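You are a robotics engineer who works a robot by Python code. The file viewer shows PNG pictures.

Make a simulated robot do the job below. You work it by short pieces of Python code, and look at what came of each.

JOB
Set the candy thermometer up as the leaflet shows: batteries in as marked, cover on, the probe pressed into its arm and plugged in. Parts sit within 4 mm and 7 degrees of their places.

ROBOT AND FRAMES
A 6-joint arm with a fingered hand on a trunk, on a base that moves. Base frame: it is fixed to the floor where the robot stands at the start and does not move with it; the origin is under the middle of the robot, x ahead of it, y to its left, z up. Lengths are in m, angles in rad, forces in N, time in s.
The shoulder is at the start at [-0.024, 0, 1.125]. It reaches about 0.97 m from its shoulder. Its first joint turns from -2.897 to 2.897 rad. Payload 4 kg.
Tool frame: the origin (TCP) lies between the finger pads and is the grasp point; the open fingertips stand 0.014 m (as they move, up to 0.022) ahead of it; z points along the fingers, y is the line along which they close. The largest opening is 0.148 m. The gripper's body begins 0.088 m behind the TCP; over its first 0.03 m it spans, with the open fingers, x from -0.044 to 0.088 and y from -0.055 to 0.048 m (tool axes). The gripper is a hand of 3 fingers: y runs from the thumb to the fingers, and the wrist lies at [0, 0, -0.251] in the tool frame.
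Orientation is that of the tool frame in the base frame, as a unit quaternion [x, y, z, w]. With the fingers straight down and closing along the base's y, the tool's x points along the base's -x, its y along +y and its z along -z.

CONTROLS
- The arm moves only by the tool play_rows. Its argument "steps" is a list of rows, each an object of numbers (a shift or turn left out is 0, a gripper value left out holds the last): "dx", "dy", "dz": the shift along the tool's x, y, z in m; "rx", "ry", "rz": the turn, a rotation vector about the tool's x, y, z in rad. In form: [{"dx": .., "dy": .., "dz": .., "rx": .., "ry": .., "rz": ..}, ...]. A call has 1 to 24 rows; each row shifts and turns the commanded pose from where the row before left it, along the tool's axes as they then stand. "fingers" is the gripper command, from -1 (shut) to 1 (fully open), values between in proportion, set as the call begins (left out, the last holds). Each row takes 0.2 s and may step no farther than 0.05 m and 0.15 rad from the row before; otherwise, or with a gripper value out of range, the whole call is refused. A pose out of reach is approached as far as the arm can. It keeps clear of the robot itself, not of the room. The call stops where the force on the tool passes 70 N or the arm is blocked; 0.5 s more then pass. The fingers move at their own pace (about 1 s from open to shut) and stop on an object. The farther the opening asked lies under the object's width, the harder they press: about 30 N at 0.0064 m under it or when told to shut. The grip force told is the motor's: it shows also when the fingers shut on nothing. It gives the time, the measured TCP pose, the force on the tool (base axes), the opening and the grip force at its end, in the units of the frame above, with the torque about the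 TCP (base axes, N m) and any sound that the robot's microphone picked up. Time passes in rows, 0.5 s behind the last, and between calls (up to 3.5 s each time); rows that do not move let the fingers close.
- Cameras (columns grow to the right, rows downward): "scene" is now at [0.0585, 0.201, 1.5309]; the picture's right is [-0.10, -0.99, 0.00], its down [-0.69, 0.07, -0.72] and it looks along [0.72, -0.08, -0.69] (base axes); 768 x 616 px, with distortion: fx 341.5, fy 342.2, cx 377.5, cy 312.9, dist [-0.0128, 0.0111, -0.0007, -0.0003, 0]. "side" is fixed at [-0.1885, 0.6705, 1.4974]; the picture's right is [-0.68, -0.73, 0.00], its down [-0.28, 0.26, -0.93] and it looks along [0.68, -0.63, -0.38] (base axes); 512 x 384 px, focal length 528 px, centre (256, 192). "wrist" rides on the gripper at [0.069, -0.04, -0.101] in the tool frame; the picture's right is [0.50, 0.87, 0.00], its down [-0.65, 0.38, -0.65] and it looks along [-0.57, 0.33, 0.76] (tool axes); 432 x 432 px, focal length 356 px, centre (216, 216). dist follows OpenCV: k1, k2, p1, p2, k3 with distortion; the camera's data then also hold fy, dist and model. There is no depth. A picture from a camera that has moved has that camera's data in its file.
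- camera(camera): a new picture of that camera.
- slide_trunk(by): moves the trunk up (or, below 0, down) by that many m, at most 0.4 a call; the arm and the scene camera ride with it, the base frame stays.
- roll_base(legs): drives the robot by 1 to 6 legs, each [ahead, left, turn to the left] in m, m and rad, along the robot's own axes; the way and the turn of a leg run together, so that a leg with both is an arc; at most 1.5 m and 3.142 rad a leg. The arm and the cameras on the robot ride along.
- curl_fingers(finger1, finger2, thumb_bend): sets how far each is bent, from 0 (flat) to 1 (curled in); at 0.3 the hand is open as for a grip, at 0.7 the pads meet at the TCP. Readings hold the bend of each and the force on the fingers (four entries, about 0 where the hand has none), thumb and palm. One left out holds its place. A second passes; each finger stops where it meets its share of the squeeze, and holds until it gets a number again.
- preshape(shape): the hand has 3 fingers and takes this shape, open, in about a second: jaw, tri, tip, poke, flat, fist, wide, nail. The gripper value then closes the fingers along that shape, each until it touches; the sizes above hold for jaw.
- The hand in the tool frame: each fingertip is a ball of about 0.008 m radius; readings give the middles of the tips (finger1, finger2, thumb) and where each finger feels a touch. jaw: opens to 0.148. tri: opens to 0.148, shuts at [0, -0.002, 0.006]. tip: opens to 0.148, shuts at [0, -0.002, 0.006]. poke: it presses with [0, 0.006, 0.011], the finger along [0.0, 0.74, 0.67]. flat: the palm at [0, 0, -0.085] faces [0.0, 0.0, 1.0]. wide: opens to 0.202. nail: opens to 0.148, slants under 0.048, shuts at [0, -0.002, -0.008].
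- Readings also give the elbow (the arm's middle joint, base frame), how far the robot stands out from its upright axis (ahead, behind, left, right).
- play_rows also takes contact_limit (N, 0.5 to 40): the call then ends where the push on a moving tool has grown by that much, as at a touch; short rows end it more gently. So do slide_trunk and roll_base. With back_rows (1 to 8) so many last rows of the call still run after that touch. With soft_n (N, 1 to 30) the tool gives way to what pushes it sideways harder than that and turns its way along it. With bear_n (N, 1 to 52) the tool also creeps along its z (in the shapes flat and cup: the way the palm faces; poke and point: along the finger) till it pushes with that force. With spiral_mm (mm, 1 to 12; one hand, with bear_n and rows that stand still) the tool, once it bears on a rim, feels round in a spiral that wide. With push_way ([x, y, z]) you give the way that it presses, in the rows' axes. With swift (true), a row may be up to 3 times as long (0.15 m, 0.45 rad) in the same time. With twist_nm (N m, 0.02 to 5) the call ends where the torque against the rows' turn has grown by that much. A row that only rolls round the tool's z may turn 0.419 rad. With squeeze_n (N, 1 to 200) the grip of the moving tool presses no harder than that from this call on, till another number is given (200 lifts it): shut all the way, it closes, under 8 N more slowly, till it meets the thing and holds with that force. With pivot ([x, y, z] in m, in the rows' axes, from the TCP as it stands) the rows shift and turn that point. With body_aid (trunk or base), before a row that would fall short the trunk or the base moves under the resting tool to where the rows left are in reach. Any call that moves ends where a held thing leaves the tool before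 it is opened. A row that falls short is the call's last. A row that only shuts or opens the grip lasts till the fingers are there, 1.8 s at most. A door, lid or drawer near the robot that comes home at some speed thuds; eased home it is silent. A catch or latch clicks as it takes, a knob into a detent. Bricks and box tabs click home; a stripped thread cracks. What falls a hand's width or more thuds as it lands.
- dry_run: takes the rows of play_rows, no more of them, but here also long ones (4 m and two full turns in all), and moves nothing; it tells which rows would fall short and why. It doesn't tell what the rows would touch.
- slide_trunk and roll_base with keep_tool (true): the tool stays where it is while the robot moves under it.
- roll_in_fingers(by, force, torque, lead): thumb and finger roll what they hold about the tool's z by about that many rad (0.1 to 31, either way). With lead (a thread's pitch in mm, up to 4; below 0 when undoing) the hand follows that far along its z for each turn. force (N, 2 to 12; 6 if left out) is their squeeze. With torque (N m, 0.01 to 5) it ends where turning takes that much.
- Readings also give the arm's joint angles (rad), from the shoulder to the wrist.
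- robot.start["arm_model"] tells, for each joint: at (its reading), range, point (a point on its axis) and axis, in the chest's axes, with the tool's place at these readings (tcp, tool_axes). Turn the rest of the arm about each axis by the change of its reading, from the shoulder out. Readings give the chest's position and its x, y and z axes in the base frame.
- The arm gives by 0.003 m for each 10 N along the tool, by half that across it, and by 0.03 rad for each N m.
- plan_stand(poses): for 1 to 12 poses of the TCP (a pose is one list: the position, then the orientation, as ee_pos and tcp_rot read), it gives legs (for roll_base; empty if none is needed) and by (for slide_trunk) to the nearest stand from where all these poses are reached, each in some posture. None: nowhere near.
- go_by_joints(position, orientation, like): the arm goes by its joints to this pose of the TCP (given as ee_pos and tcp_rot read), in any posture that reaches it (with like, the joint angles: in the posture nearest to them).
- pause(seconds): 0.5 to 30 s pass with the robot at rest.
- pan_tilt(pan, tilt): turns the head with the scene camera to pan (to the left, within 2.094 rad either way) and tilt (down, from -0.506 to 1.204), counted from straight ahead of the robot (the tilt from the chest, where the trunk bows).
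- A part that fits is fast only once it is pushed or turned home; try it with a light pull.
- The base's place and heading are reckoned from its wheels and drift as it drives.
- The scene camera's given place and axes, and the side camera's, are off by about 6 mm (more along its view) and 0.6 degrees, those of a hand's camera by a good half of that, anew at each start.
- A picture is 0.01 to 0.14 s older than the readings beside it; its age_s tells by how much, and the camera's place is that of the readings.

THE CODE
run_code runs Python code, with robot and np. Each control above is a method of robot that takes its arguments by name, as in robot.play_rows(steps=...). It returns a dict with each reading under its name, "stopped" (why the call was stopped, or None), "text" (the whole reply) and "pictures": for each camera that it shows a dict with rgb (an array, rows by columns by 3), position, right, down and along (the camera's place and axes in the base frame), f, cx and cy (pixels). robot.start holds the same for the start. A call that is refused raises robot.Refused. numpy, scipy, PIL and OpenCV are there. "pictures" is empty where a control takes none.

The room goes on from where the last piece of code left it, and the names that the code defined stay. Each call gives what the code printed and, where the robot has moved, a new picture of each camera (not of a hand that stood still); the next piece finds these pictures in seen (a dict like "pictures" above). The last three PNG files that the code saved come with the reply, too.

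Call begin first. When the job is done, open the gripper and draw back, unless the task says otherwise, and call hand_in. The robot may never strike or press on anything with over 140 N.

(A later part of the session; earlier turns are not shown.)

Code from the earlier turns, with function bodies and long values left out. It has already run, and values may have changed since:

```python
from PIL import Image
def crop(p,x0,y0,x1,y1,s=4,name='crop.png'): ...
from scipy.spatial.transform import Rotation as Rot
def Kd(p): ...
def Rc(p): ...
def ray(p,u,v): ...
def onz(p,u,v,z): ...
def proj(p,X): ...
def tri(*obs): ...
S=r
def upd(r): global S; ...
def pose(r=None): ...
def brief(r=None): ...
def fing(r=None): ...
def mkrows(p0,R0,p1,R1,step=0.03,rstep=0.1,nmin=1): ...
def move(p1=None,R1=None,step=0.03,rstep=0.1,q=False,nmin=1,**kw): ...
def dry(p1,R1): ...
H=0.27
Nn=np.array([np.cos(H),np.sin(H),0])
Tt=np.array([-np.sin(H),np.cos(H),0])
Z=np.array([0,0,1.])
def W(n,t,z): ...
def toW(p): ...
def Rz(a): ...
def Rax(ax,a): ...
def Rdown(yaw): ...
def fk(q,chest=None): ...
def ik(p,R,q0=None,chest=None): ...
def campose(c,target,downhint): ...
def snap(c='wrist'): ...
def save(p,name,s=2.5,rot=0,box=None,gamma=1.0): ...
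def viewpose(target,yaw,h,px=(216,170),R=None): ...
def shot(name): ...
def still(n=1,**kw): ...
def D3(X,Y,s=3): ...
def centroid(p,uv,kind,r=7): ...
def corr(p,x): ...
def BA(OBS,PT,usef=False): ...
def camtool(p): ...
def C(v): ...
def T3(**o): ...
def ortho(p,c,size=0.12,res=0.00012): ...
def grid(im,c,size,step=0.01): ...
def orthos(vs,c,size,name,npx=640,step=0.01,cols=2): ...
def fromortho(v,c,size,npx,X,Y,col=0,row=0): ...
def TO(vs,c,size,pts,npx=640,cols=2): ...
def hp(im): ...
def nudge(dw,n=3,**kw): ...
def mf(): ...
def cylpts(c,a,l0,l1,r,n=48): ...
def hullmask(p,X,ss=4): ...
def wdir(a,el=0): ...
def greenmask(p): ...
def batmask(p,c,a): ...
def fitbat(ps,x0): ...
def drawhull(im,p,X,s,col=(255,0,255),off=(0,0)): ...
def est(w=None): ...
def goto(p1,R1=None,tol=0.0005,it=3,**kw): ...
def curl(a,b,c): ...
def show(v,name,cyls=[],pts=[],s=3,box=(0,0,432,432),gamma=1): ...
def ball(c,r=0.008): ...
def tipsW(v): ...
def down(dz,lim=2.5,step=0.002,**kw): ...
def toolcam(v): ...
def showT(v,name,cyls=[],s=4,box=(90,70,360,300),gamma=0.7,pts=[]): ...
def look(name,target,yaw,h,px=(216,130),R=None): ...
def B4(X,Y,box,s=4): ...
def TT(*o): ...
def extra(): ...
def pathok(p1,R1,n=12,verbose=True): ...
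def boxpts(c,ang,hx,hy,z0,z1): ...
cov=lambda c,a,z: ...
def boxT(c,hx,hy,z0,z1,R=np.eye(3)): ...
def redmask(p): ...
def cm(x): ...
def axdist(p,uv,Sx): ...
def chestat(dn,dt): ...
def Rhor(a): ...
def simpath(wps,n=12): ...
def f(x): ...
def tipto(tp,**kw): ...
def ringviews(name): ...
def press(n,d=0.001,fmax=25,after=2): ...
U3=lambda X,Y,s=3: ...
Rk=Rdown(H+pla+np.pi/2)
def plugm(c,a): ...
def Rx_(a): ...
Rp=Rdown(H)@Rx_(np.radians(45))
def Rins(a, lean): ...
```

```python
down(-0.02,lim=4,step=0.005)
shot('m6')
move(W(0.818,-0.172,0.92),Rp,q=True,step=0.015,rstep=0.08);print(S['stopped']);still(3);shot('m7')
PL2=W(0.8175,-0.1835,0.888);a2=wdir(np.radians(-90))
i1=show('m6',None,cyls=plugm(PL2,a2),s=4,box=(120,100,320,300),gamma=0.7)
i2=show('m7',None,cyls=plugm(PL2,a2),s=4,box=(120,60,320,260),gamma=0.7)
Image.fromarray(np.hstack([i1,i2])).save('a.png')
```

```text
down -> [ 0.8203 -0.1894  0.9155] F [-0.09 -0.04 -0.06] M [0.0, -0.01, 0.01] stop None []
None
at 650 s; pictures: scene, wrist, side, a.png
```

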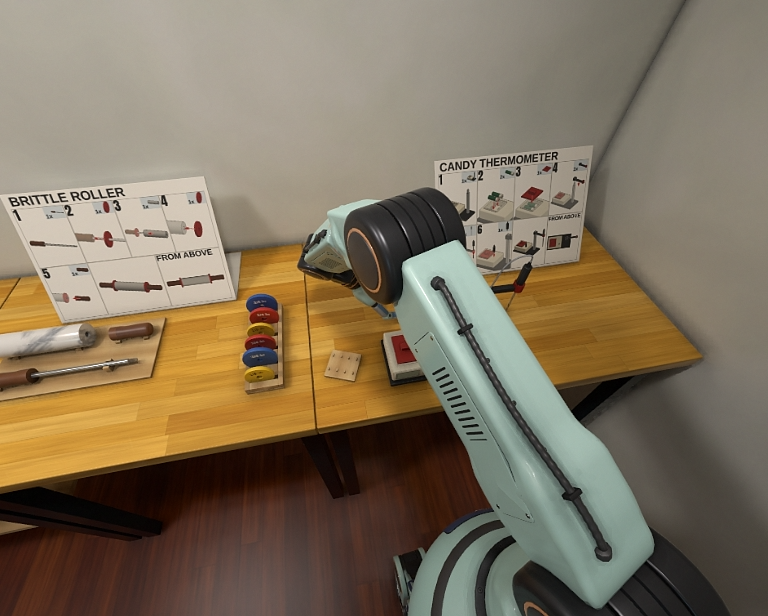

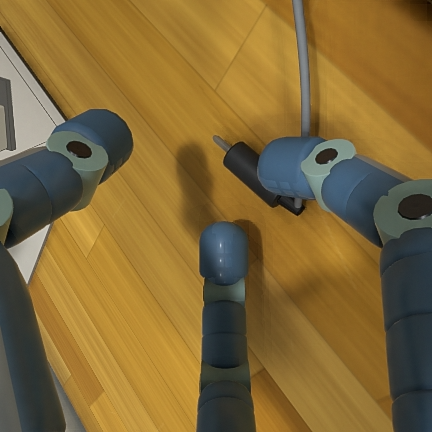

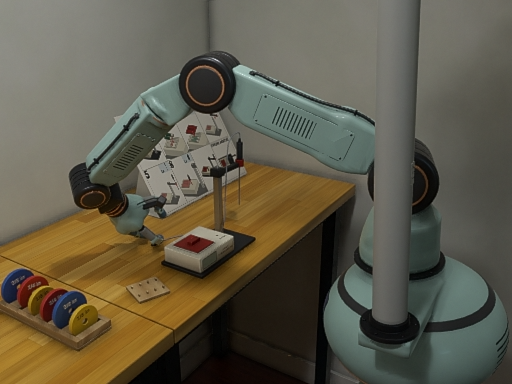

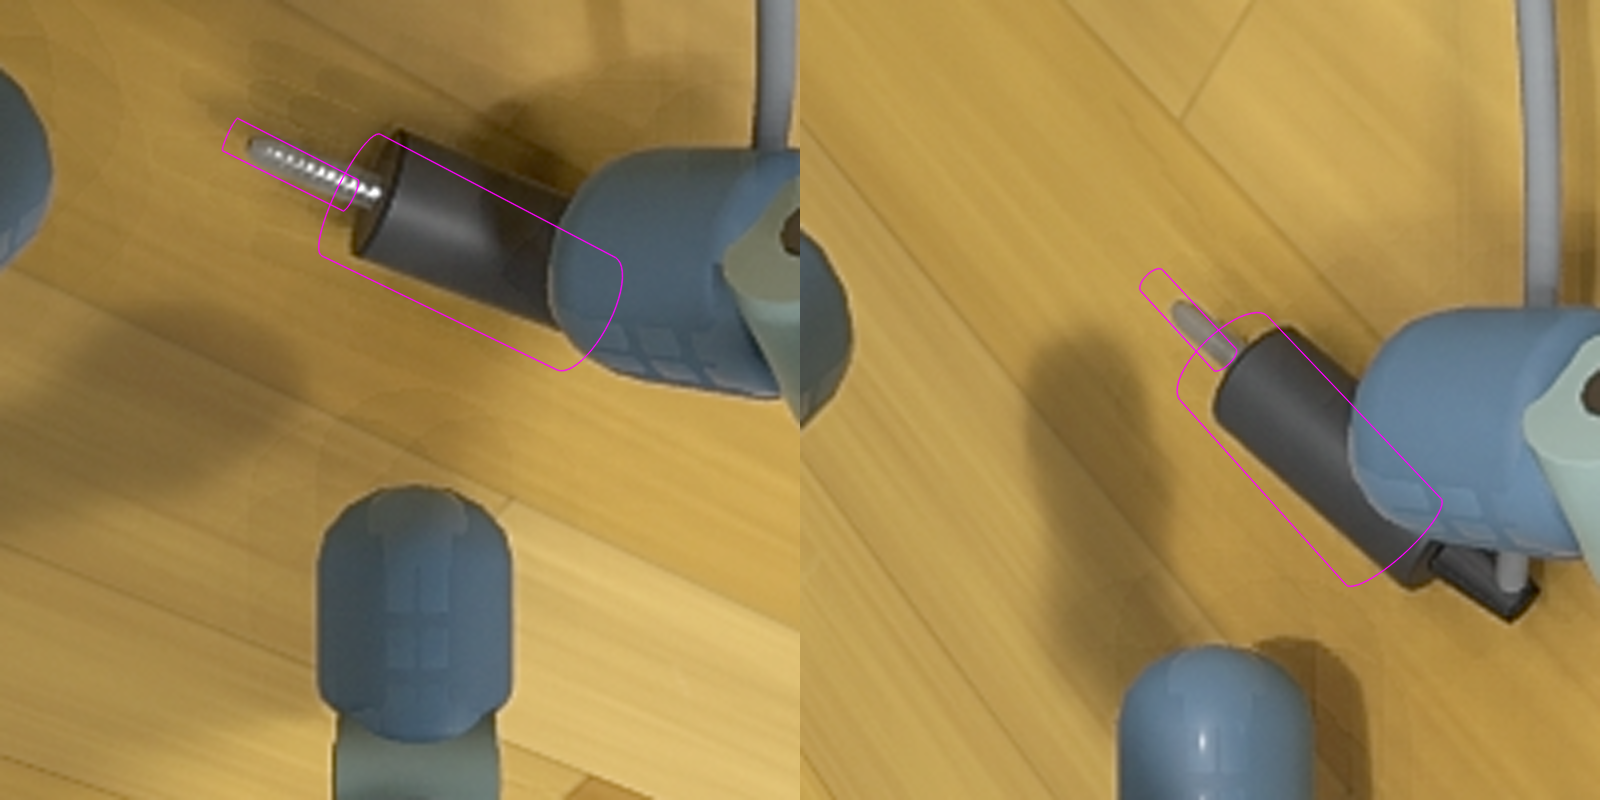

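```python
def px(X,Y,box,s): return (box[0]+(X+0.5)/s-0.5,box[1]+(Y+0.5)/s-0.5)
b1=(120,100);b2=(120,60)
tip=[('m6',px(247,146,b1,4)),('m7',px(1176-800,303,b2,4))]
print(TT(*tip))
for v,uv in tip: print(toW(onz(C(v),*uv,0.888)))
print(toW(onz(C('m6'),*px(379,193,b1,4),0.888)))
print(toW(onz(C('m7'),*px(1522-800,601,b2,4),0.888)))
tip5=px(258,290,(90,70),3);f5=px(367,329,(90,70),3);r5=px(575,414,(90,70),3);e5=px(640,426,(90,70),3)
for uv in (tip5,f5,r5,e5): print('m5',toW(onz(C('m5'),*uv,0.888)))
```

```text
(array([ 0.8191, -0.2099,  0.8848]), [0.0003, 0.0003])
[ 0.8178 -0.2104  0.888 ]
[ 0.8171 -0.208   0.888 ]
[ 0.8158 -0.1959  0.888 ]
[ 0.8111 -0.1536  0.888 ]
m5 [ 0.8193 -0.2097  0.888 ]
m5 [ 0.8176 -0.195   0.888 ]
m5 [ 0.8156 -0.1634  0.888 ]
m5 [ 0.8128 -0.1544  0.888 ]
at 650 s; pictures: none, as the robot has not moved
```

```python
a2=wdir(np.radians(-83.3));F2=W(0.8165,-0.1953,0.888);PL2=F2-0.015*a2
Rp2=Rdown(H+np.radians(6.7))@Rx_(np.radians(45))
pin2=np.array([0,0.0063,0.0068])
pp=F2-0.0225*a2-Rp2@pin2
goto(pp+[0,0,0.014],Rp2)
curl(0.635,0.635,0.55);still(2);fing()
shot('m8');show('m8','a.png',cyls=plugm(PL2,a2),s=4,box=(120,80,340,300),gamma=0.7)
p,R=est();print('plug in tool',(R.T@(PL2-p)*1000).round(1))
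```

```text
at [ 0.8141 -0.1714  0.9108] err mm [-0.2 -1.2  0.4] rot 0.0056 F [-0.3, -0.9, 0.3]
bend [0.63, 0.63, 0.55] ff [0.0, 0.0, 0.1, 0.1, 0.0, 0.0] tips [[0.0178, 0.0105, 0.006], [-0.0176, 0.0105, 0.006], [-0.0002, -0.0354, 0.006]]
w 0.0347 g 0.1 [0.2, 0.1, 0.0] None
bend [0.63, 0.63, 0.55] ff [0.1, 0.0, 0.0, 0.1, 0.0, 0.0] tips [[0.0178, 0.0105, 0.006], [-0.0176, 0.0105, 0.006], [-0.0002, -0.0354, 0.006]]
plug in tool [-0.1  9.7 22.4]
at 653 s; pictures: scene, wrist, side, a.png
```

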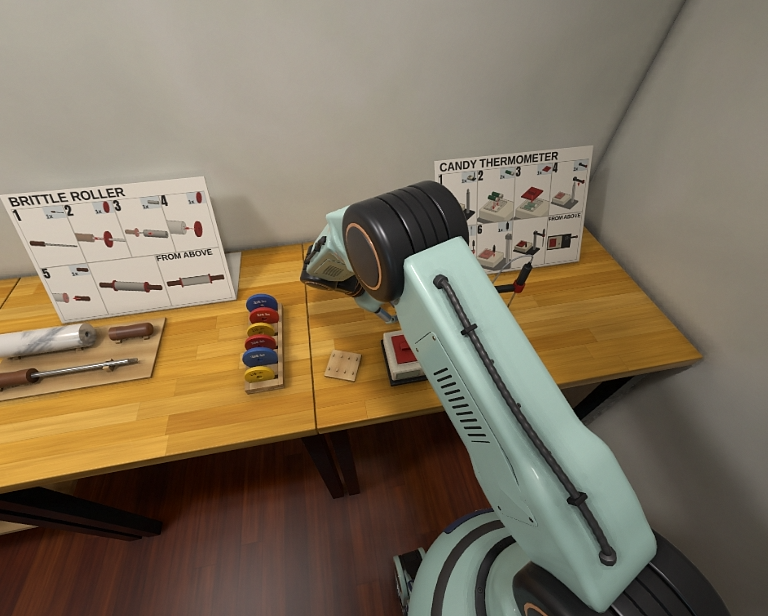

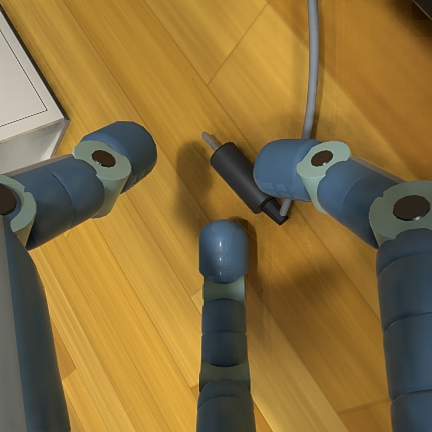

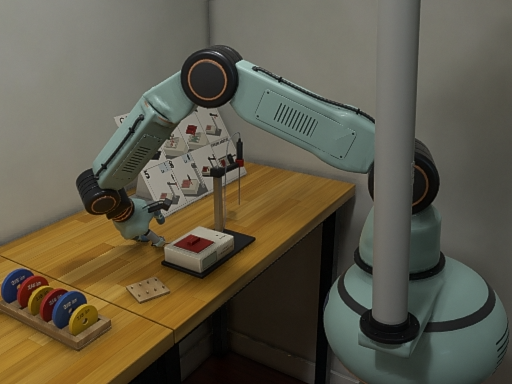

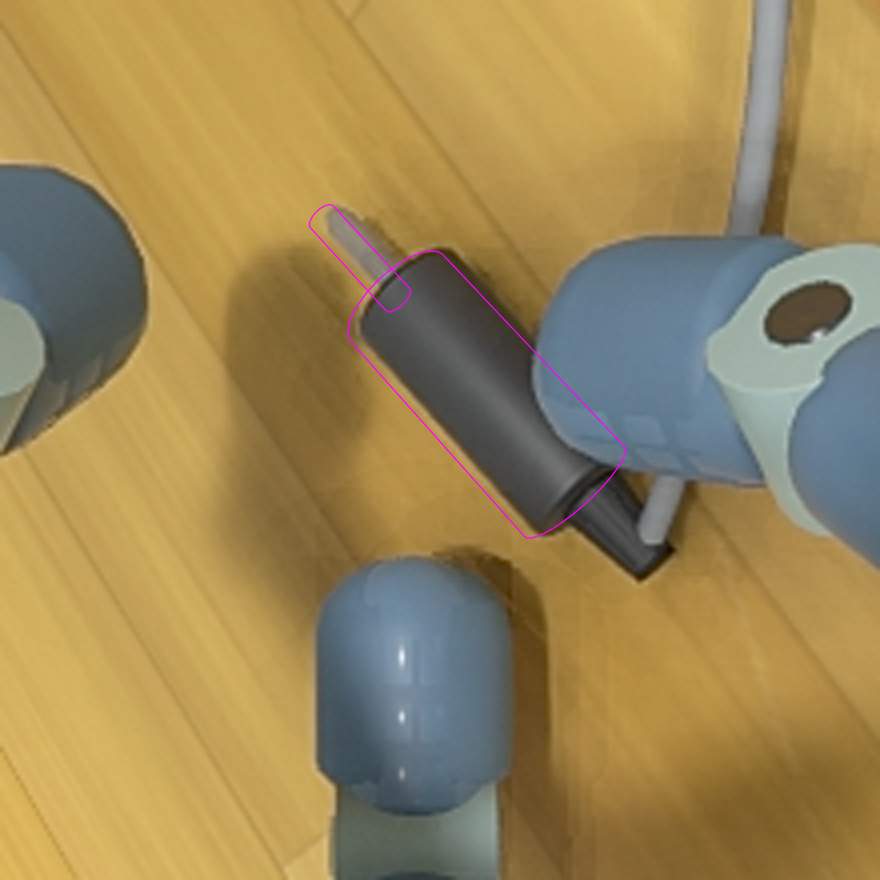

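```python
nudge(W(-0.0006,-0.001,0),2)
down(0.014,lim=2,step=0.0015);fing();print(S.get('touch'))
shot('m9')
curl(0.652,0.652,0.55);still(1)
down(0.004,lim=2,step=0.001);fing();print(S.get('touch'))
shot('m10')
i1=show('m9',None,cyls=plugm(PL2,a2),s=4,box=(130,90,330,290),gamma=0.7)
i2=show('m10',None,cyls=plugm(PL2,a2),s=4,box=(130,90,330,290),gamma=0.7)
Image.fromarray(np.hstack([i1,i2])).save('a.png')
p,R=est();print('plug in tool',(R.T@(PL2-p)*1000).round(1),'tips',[toW(p+R@np.array(t)) for t in S['fingertips']])
```

```text
down -> [ 0.8135 -0.1729  0.9002] F [0.15 0.1  1.9 ] M [0.03, 0.08, 0.0] stop stopped in row 10: the force on the tool changed by as much  []
bend [0.63, 0.63, 0.55] ff [0.1, 0.3, 0.0, 0.0, 0.0, 0.0] tips [[0.0178, 0.0098, 0.0062], [-0.0174, 0.0096, 0.007], [-0.0002, -0.0354, 0.006]]
None
bend [0.65, 0.65, 0.55] ff [0.0, 0.0, 0.0, 0.1, 0.0, 0.0] tips [[0.0152, 0.0077, 0.0058], [-0.0147, 0.0091, 0.0065], [-0.0002, -0.0354, 0.006]]
w 0.0322 g 0.0 [0.4, -0.2, -0.3] None
down -> [ 0.8131 -0.1733  0.8988] F [-0.24  0.14  1.01] M [0.02, 0.02, -0.03] stop stopped in row 4: the force on the tool changed by as much a []
bend [0.65, 0.65, 0.55] ff [0.1, 0.4, 0.0, 0.0, 0.0, 0.0] tips [[0.0152, 0.0077, 0.0058], [-0.015, 0.0076, 0.0063], [-0.0002, -0.0354, 0.006]]
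[None, [-0.0111, 0.0122, 0.0151], None]
plug in tool [-0.8  2.5 12.8] tips [array([ 0.7979, -0.1736,  0.8893]), array([ 0.8279, -0.1706,  0.889 ]), array([ 0.8167, -0.2024,  0.9195])]
at 661 s; pictures: scene, wrist, side, a.png
```

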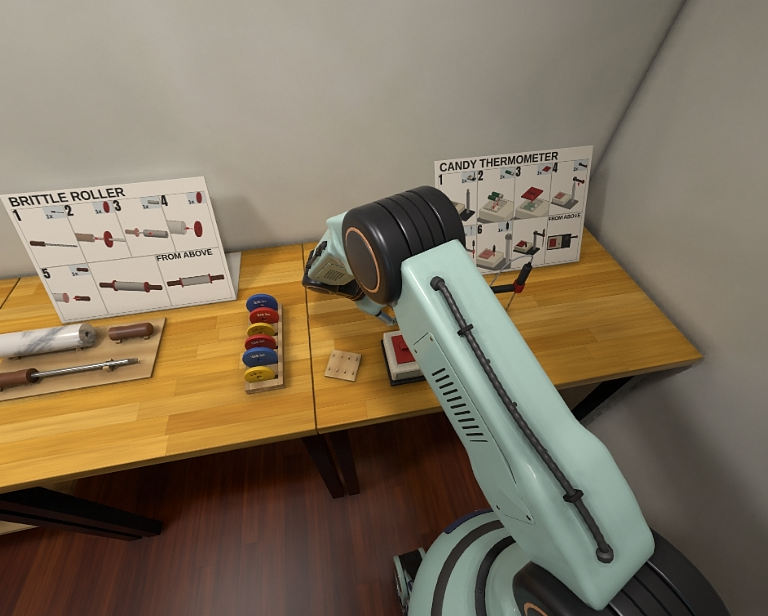

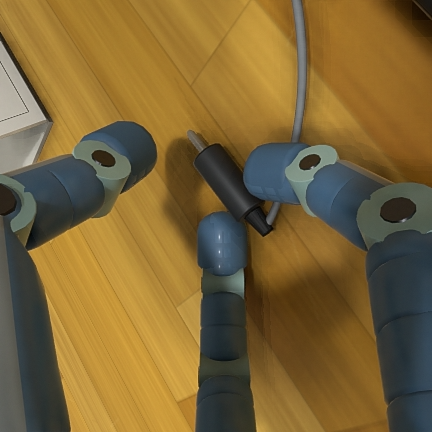

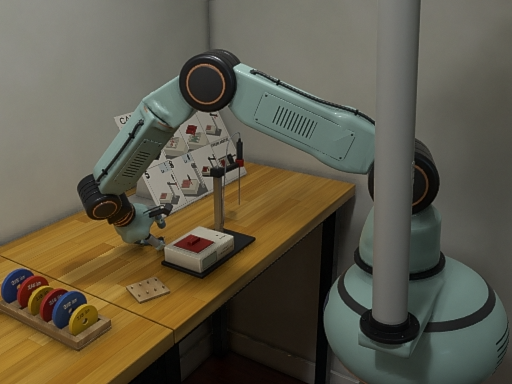

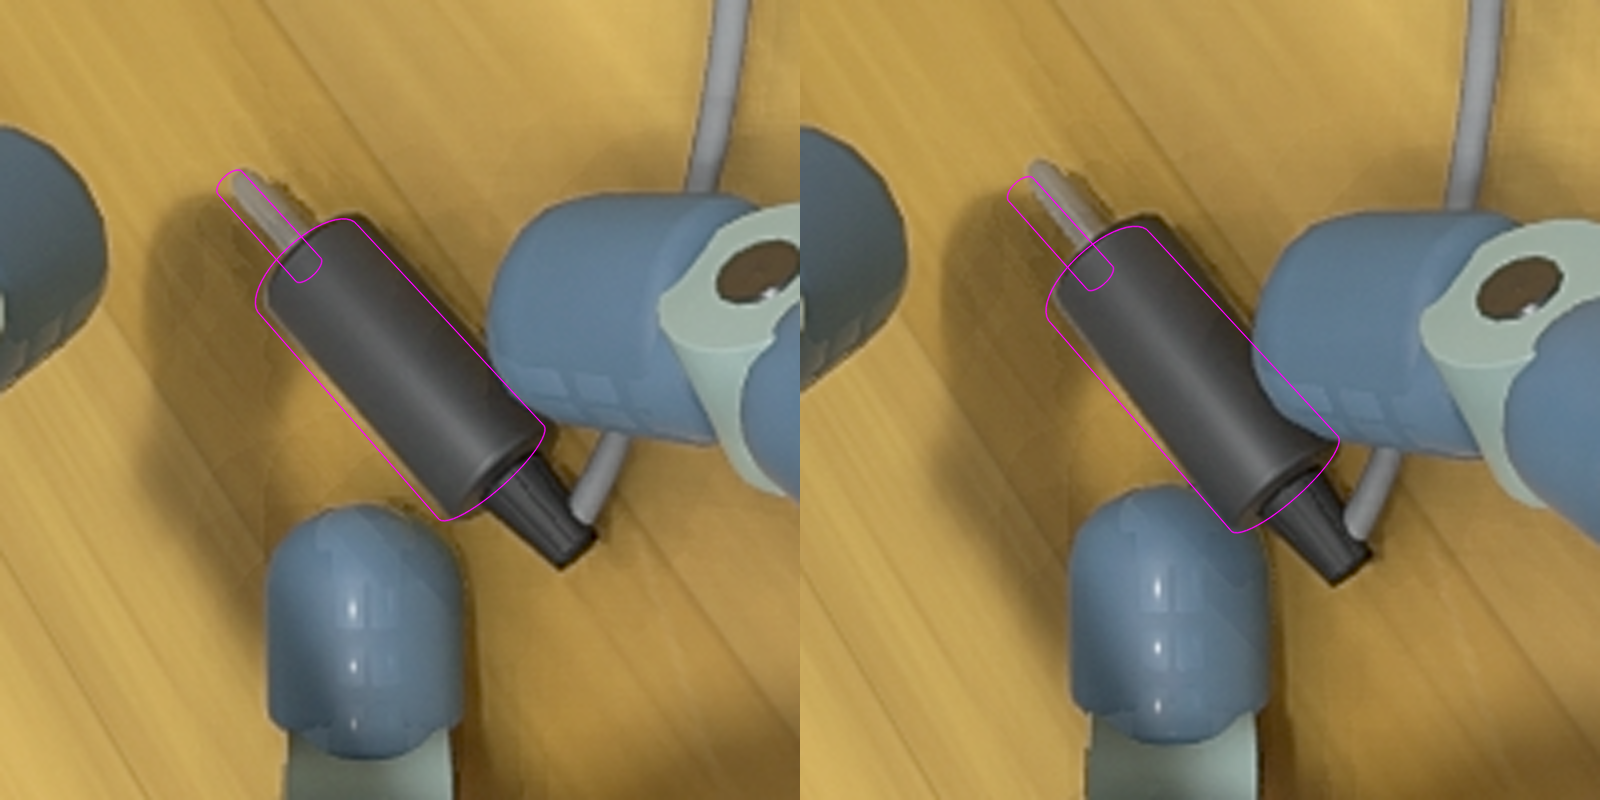

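```python
curl(0.662,0.662,0.55);still(1);fing()
down(0.002,lim=1.5,step=0.001);fing();print(S.get('touch'))
curl(0.685,0.685,0.55);still(4);fing();print(S.get('touch'),mf())
shot('m11');showT('m11','a.png',s=4,box=(130,90,330,290))
```

```text
bend [0.66, 0.65, 0.55] ff [1.8, 1.8, 0.0, 0.1, 0.0, 0.1] tips [[0.0119, 0.0071, 0.0054], [-0.014, 0.0079, 0.0059], [-0.0002, -0.0354, 0.006]]
w 0.0301 g 1.5 [-0.7, -0.3, 0.9] None
bend [0.67, 0.65, 0.55] ff [1.8, 2.0, 0.0, 0.0, 0.0, 0.0] tips [[0.0119, 0.0071, 0.0054], [-0.015, 0.0076, 0.0057], [-0.0002, -0.0354, 0.006]]
down -> [ 0.8132 -0.1732  0.8985] F [-0.62  0.21  1.01] M [0.0, 0.05, 0.03] stop stopped in row 2: the force on the tool changed by as much a []
bend [0.67, 0.65, 0.55] ff [1.8, 2.1, 0.1, 0.1, 0.1, 0.0] tips [[0.0119, 0.0071, 0.0054], [-0.015, 0.0076, 0.0057], [-0.0002, -0.0354, 0.006]]
[[0.0056, 0.007, 0.0074], [-0.0093, 0.0101, 0.0068], None]
bend [0.67, 0.65, 0.55] ff [3.4, 6.5, 0.0, 0.0, 0.1, 0.0] tips [[0.0126, 0.0049, 0.0072], [-0.0135, 0.0075, 0.0086], [-0.0002, -0.0354, 0.006]]
w 0.0275 g 5.3 [-0.3, 0.6, 2.5] None
bend [0.67, 0.65, 0.55] ff [4.1, 5.8, 0.1, 0.2, 0.0, 0.0] tips [[0.0109, 0.0066, 0.0065], [-0.0136, 0.0079, 0.0079], [-0.0002, -0.0354, 0.006]]
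[[0.0051, 0.0081, 0.0078], [-0.008, 0.0092, 0.0104], None] [-0.25  0.53  3.01]
at 666 s; pictures: scene, wrist, side, a.png
```

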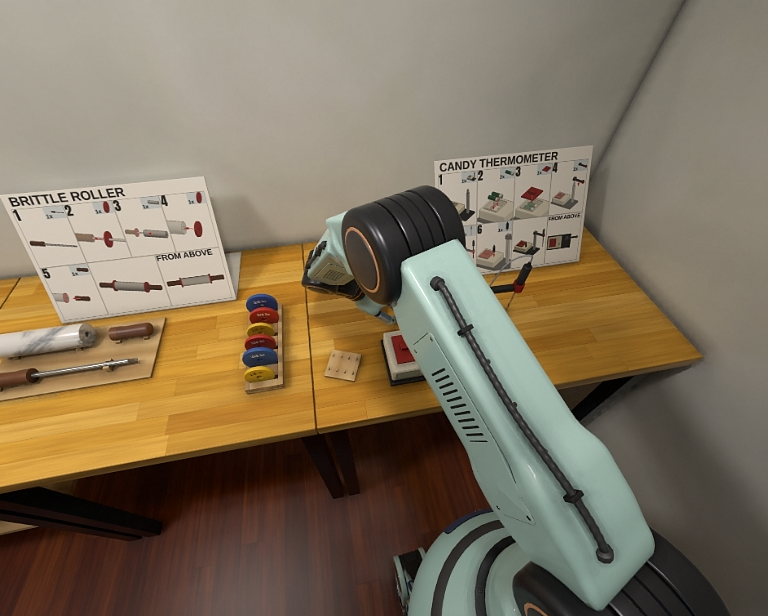

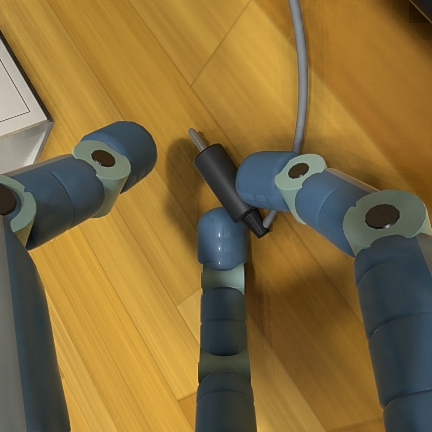

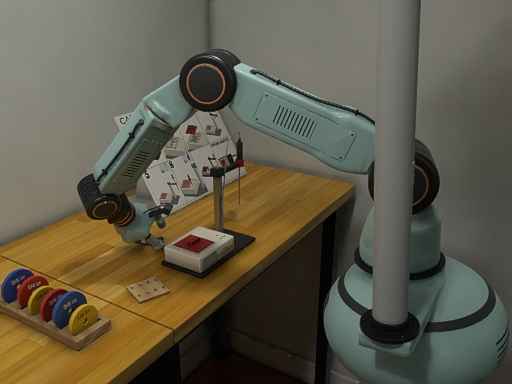

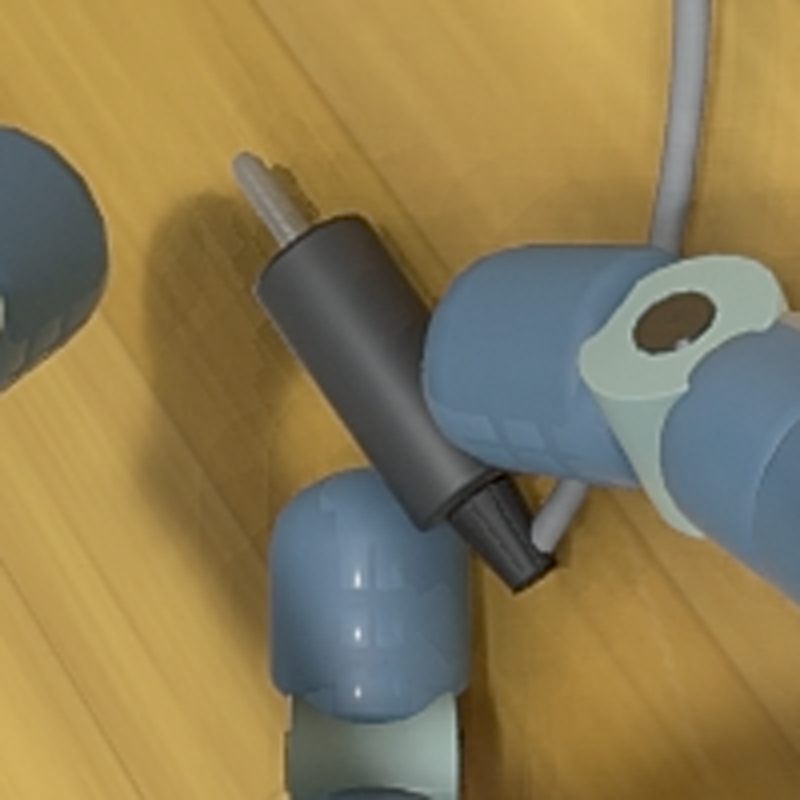

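```python
down(-0.012,lim=6,step=0.003);fing();print(S.get('touch'))
shot('m12')
def plugT(tip,d): # tool-frame plug from pin tip and direction
    d=np.array(d,float);d/=np.linalg.norm(d);return plugm(np.array(tip)-0.029*d,d)
i1=showT('m11',None,s=4,box=(130,90,330,290));i2=showT('m12',None,s=4,box=(130,90,330,290))
Image.fromarray(np.hstack([i1,i2])).save('a.png')
```

```text
down -> [ 0.814  -0.173   0.9113] F [-0.01  0.13 -0.45] M [0.02, 0.01, 0.02] stop None []
bend [0.7, 0.63, 0.55] ff [2.4, 2.7, 0.0, 0.0, 0.1, 0.0] tips [[0.0084, 0.0024, 0.0054], [-0.0153, 0.0108, 0.0092], [-0.0002, -0.0354, 0.006]]
[[0.0044, 0.0056, 0.0068], [-0.0091, 0.0102, 0.0092], None]
at 668 s; pictures: scene, wrist, side, a.png
```

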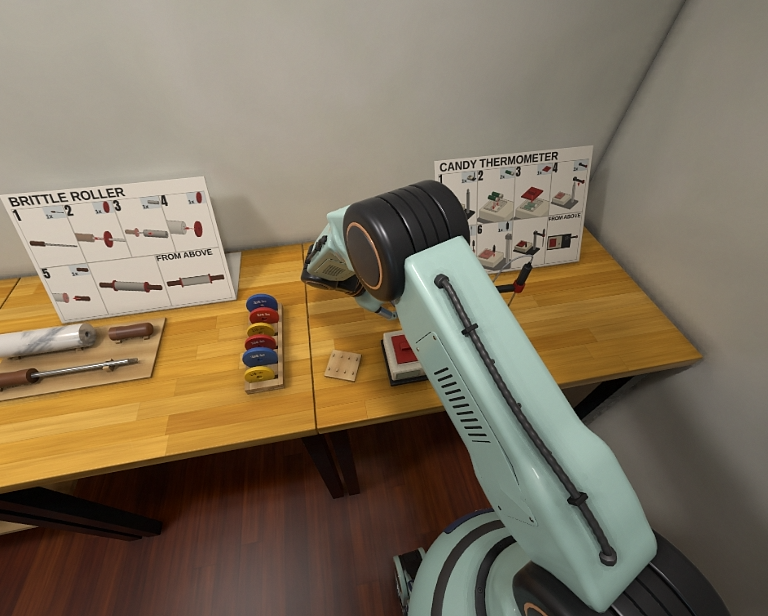

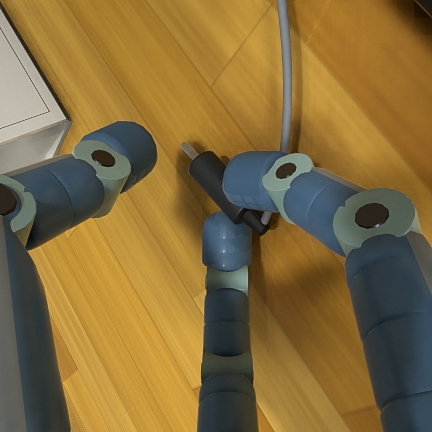

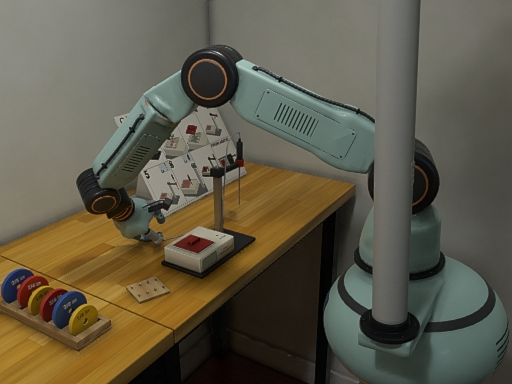

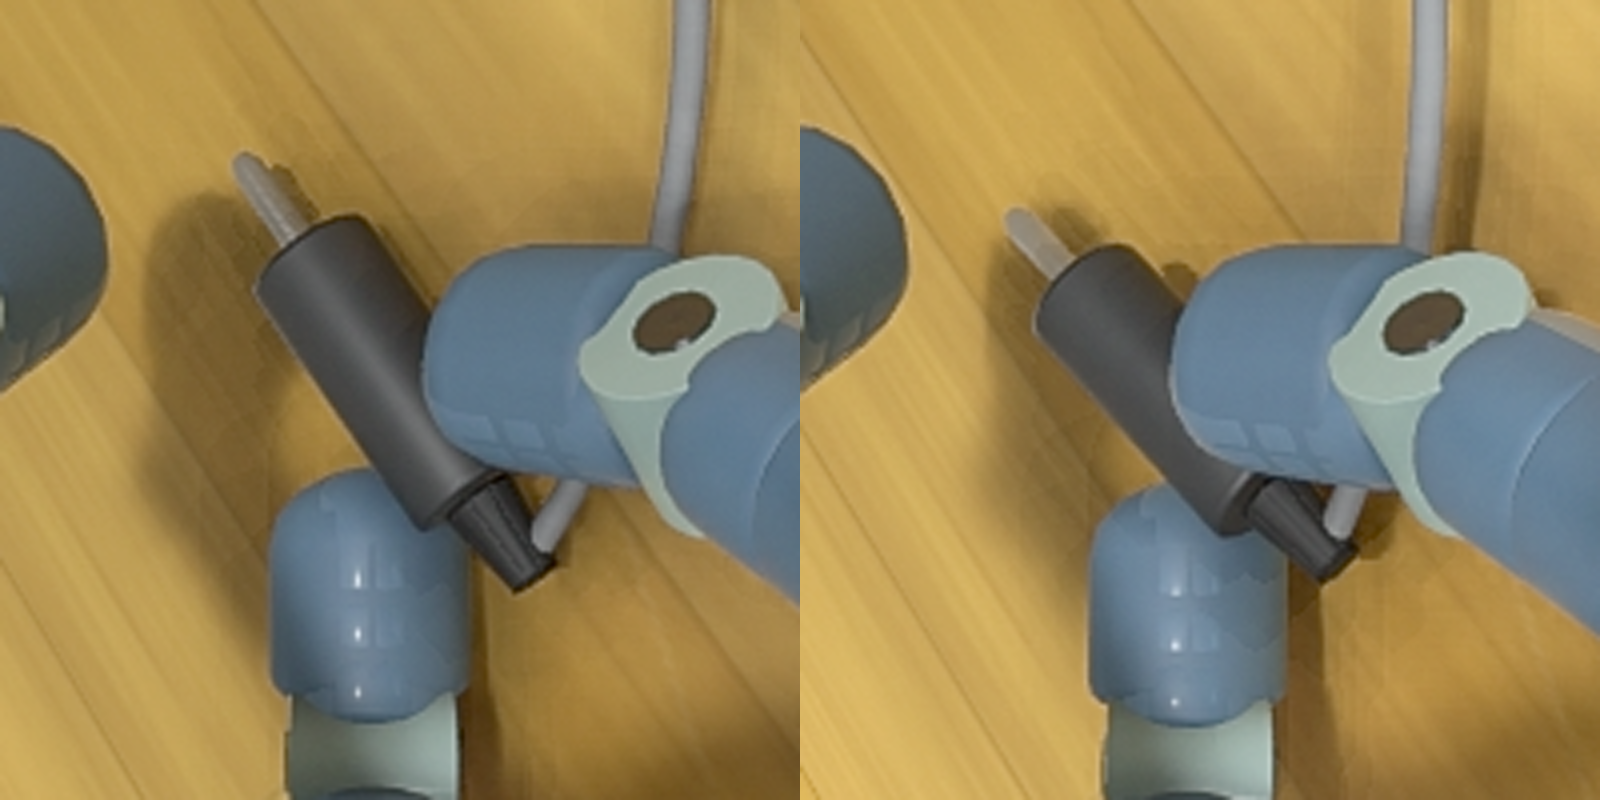

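```python
from scipy.optimize import least_squares
def fitplug(v,tipuv,enduv,mid,L=0.055,box=(130,90),s=4):
    p=toolcam(v);o1,r1=ray(p,*px(*tipuv,box,s));o2,r2=ray(p,*px(*enduv,box,s))
    def f(x):
        A=o1+r1*x[0];B=o2+r2*x[1];d=(A-B)/np.linalg.norm(A-B);e=(mid-B)-d*((mid-B)@d)
        return np.r_[np.linalg.norm(A-B)-L,e]*1000
    r=least_squares(f,[0.15,0.13]);A=o1+r1*r.x[0];B=o2+r2*r.x[1];d=(A-B)/np.linalg.norm(A-B)
    print('tip',(A*1000).round(1),'d',d.round(3),'res',r.fun.round(1),'pinch from tip',round((A-mid)@d*1000,1),'ang from z',np.degrees(np.arccos(d[2])).round(1));return A,d
A,d=fitplug('m11',(242,157),(535,573),np.array([-0.0014,0.0086,0.009]))
A2,d2=fitplug('m12',(1013-800,212),(1338-800,562),np.array([-0.0023,0.0079,0.008]))
i1=showT('m11',None,cyls=plugT(A,d),s=4,box=(130,90,330,290));i2=showT('m12',None,cyls=plugT(A2,d2),s=4,box=(130,90,330,290))
Image.fromarray(np.hstack([i1,i2])).save('a.png')
p,R=est();print(toW(p+R@A2),toW(R@d2))
sd=snap('side');crop(sd,120,200,200,260,s=10,name='b.png')
still(2);fing();print(S.get('touch'))
```

```text
tip [  2.9 -18.2  35.8] d [ 0.123 -0.698  0.706] res [-0.   0.3  0.2  0.1] pinch from tip 38.1 ang from z 45.1
tip [ -5.  -17.8  36.6] d [-0.064 -0.663  0.745] res [0.  0.2 0.1 0.1] pinch from tip 38.5 ang from z 41.8
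[ 0.8234 -0.2106  0.8978] [ 0.1789 -0.9818 -0.0635]
bend [0.7, 0.63, 0.55] ff [2.4, 2.7, 0.1, 0.1, 0.1, 0.0] tips [[0.0084, 0.0024, 0.0054], [-0.0153, 0.0108, 0.0092], [-0.0002, -0.0354, 0.006]]
[[0.0043, 0.0066, 0.0061], [-0.0089, 0.0102, 0.0088], None]
at 669 s; pictures: scene, wrist, side, a.png, b.png
```

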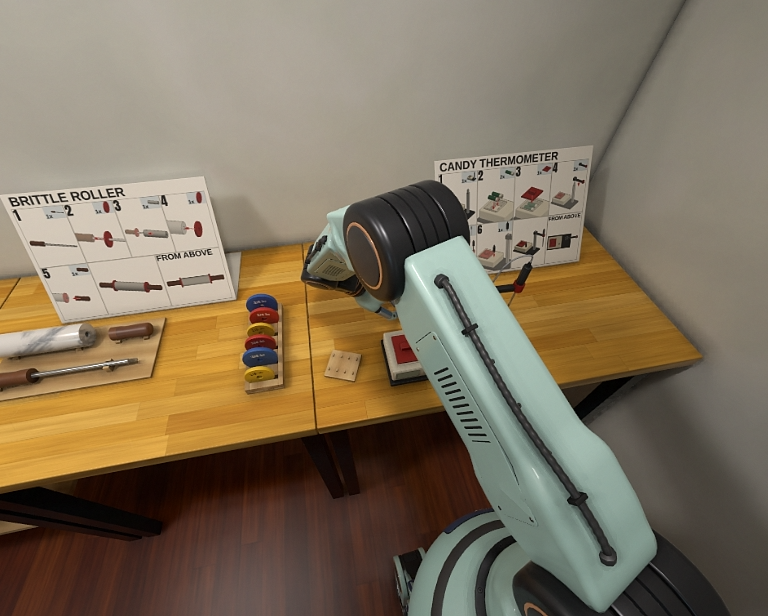

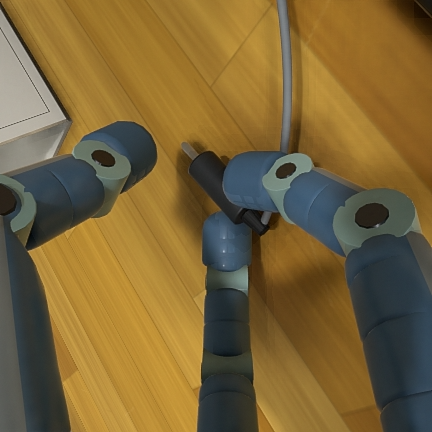

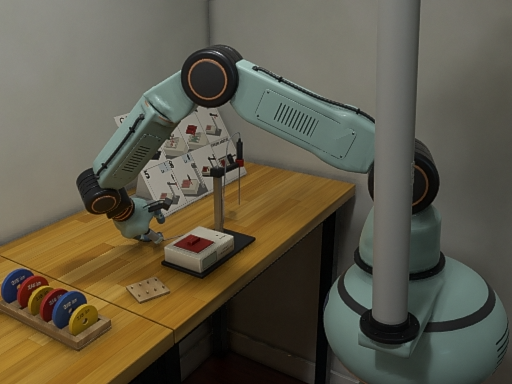

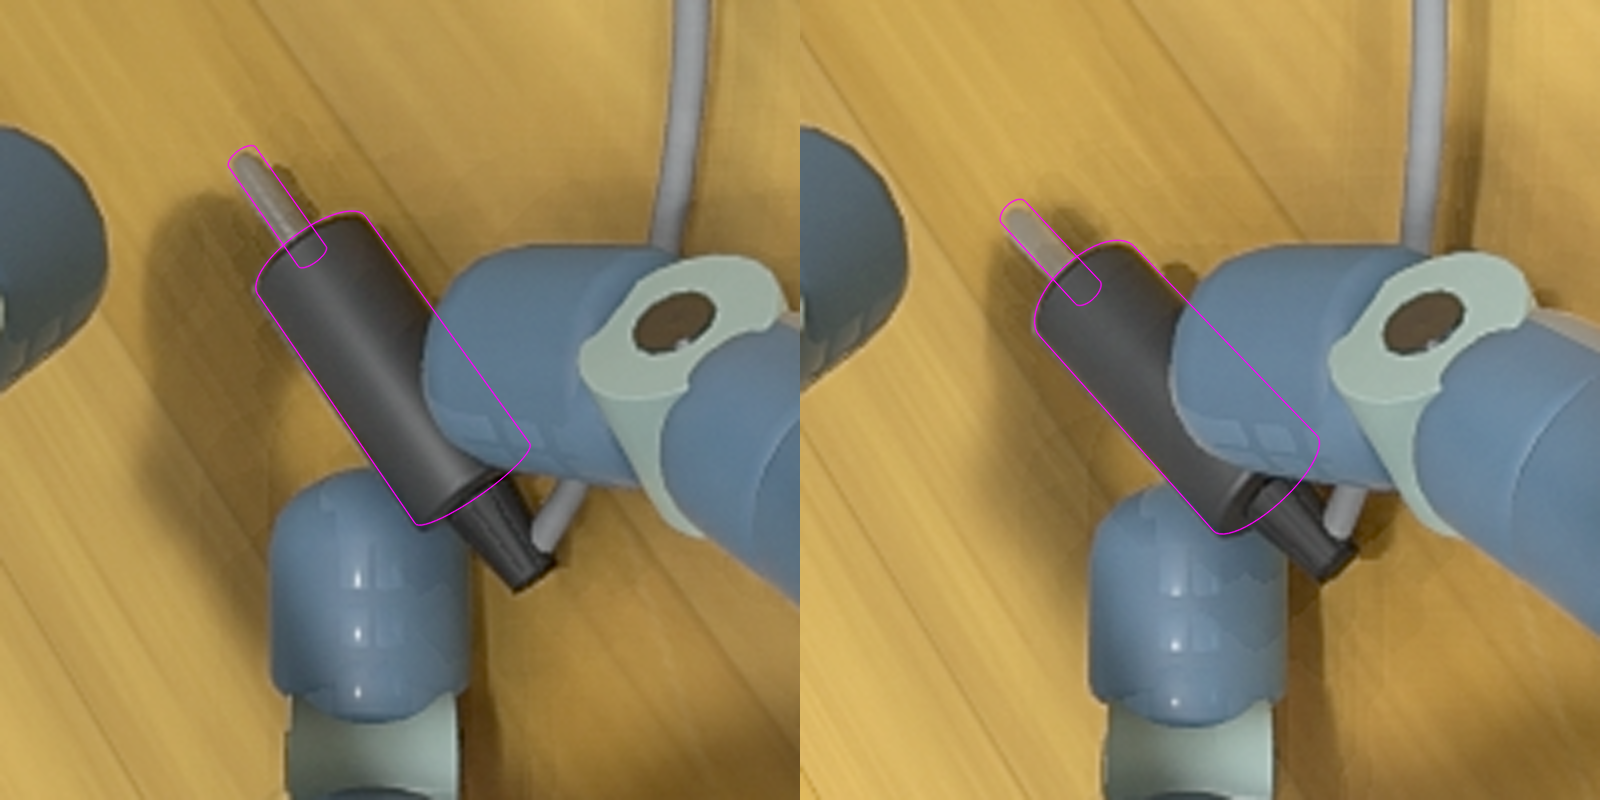

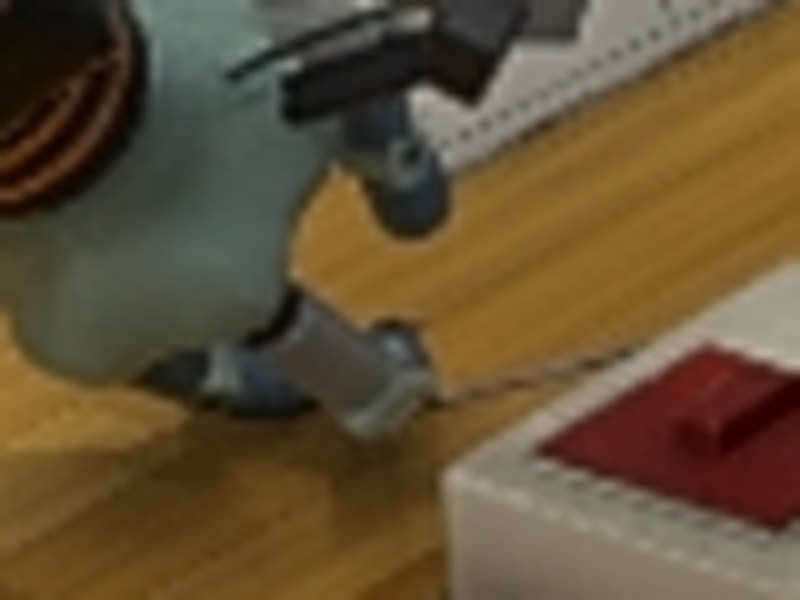

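```python
curl(0.678,0.672,0.55);still(4);fing();print(S.get('touch'))
shot('m13')
upd(robot.curl_fingers(thumb_bend=0.675));still(4);fing();print(S.get('touch'))
shot('m14')
i1=showT('m13',None,cyls=plugT(A2,d2),s=4,box=(130,90,330,290));i2=showT('m14',None,cyls=plugT(A2,d2),s=4,box=(130,90,330,290))
Image.fromarray(np.hstack([i1,i2])).save('a.png')
```

```text
bend [0.67, 0.66, 0.55] ff [0.1, 0.0, 0.0, 0.0, 0.0, 0.1] tips [[0.0118, 0.006, 0.0066], [-0.0128, 0.0062, 0.0065], [-0.0002, -0.0354, 0.006]]
w 0.0291 g 0.1 [0.2, 0.4, 0.6] None
bend [0.67, 0.66, 0.55] ff [0.1, 0.0, 0.1, 0.0, 0.0, 0.0] tips [[0.0118, 0.006, 0.0066], [-0.0128, 0.0062, 0.0065], [-0.0002, -0.0354, 0.006]]
None
bend [0.67, 0.66, 0.67] ff [0.1, 0.1, 0.0, 0.1, 0.0, 0.0] tips [[0.0118, 0.006, 0.0066], [-0.0128, 0.0062, 0.0065], [0.0001, -0.0144, 0.0058]]
None
at 673 s; pictures: scene, wrist, side, a.png
```

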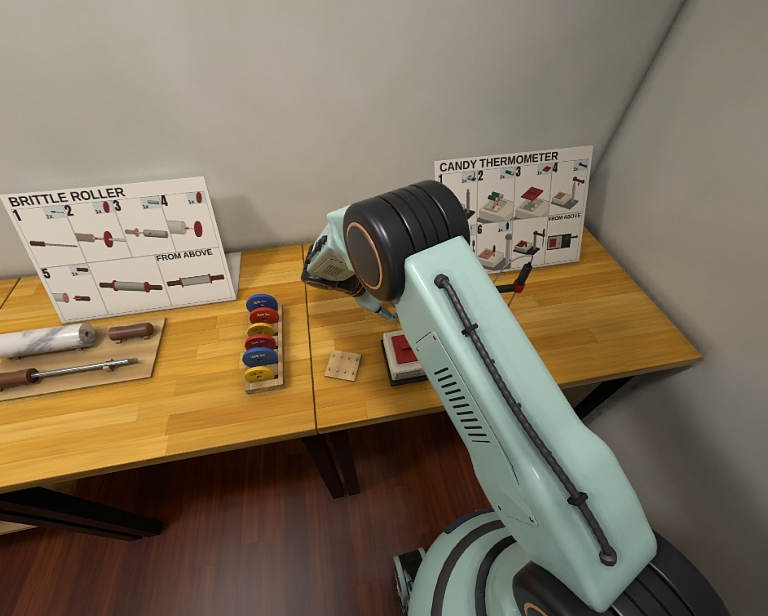

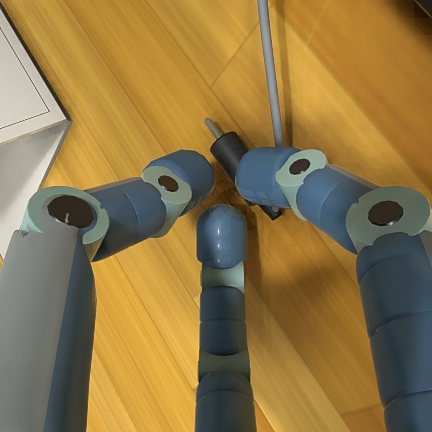

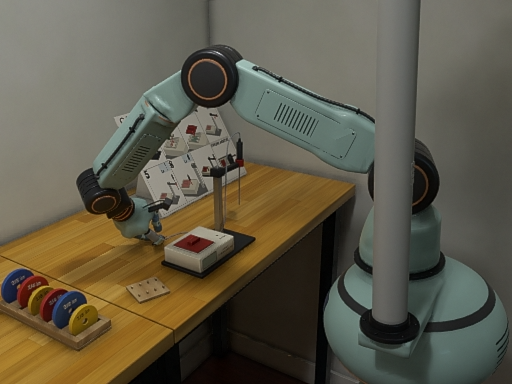

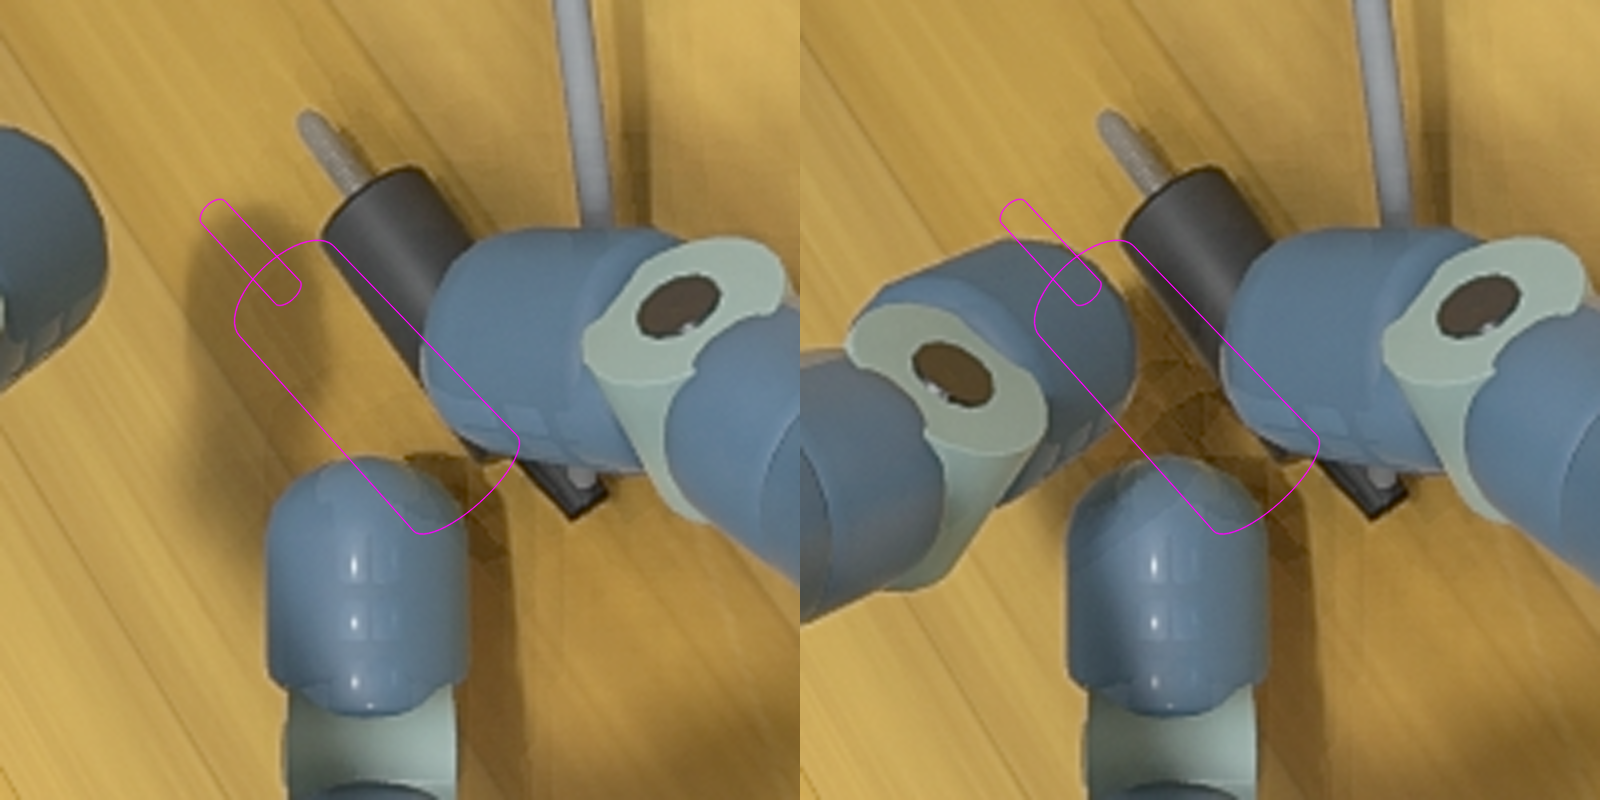

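```python
curl(0.62,0.62,0.55);still(2)
goto(est()[0]+W(-0.002,0,-0.003),Rp2)
shot('m15');show('m15','a.png',cyls=plugm(PL2,a2),s=4,box=(130,90,330,290),gamma=0.7)
```

```text
bend [0.62, 0.62, 0.56] ff [0.1, 0.0, 0.0, 0.0, 0.0, 0.1] tips [[0.0203, 0.0116, 0.0052], [-0.0202, 0.0113, 0.0062], [-0.0006, -0.0329, 0.0056]]
w 0.0335 g 0.1 [0.5, -0.2, 0.5] None
at [ 0.8121 -0.1725  0.9082] err mm [-0.1 -0.5  0.2] rot 0.0042 F [0.2, 0.1, -0.4]
at 676 s; pictures: scene, wrist, side, a.png
```

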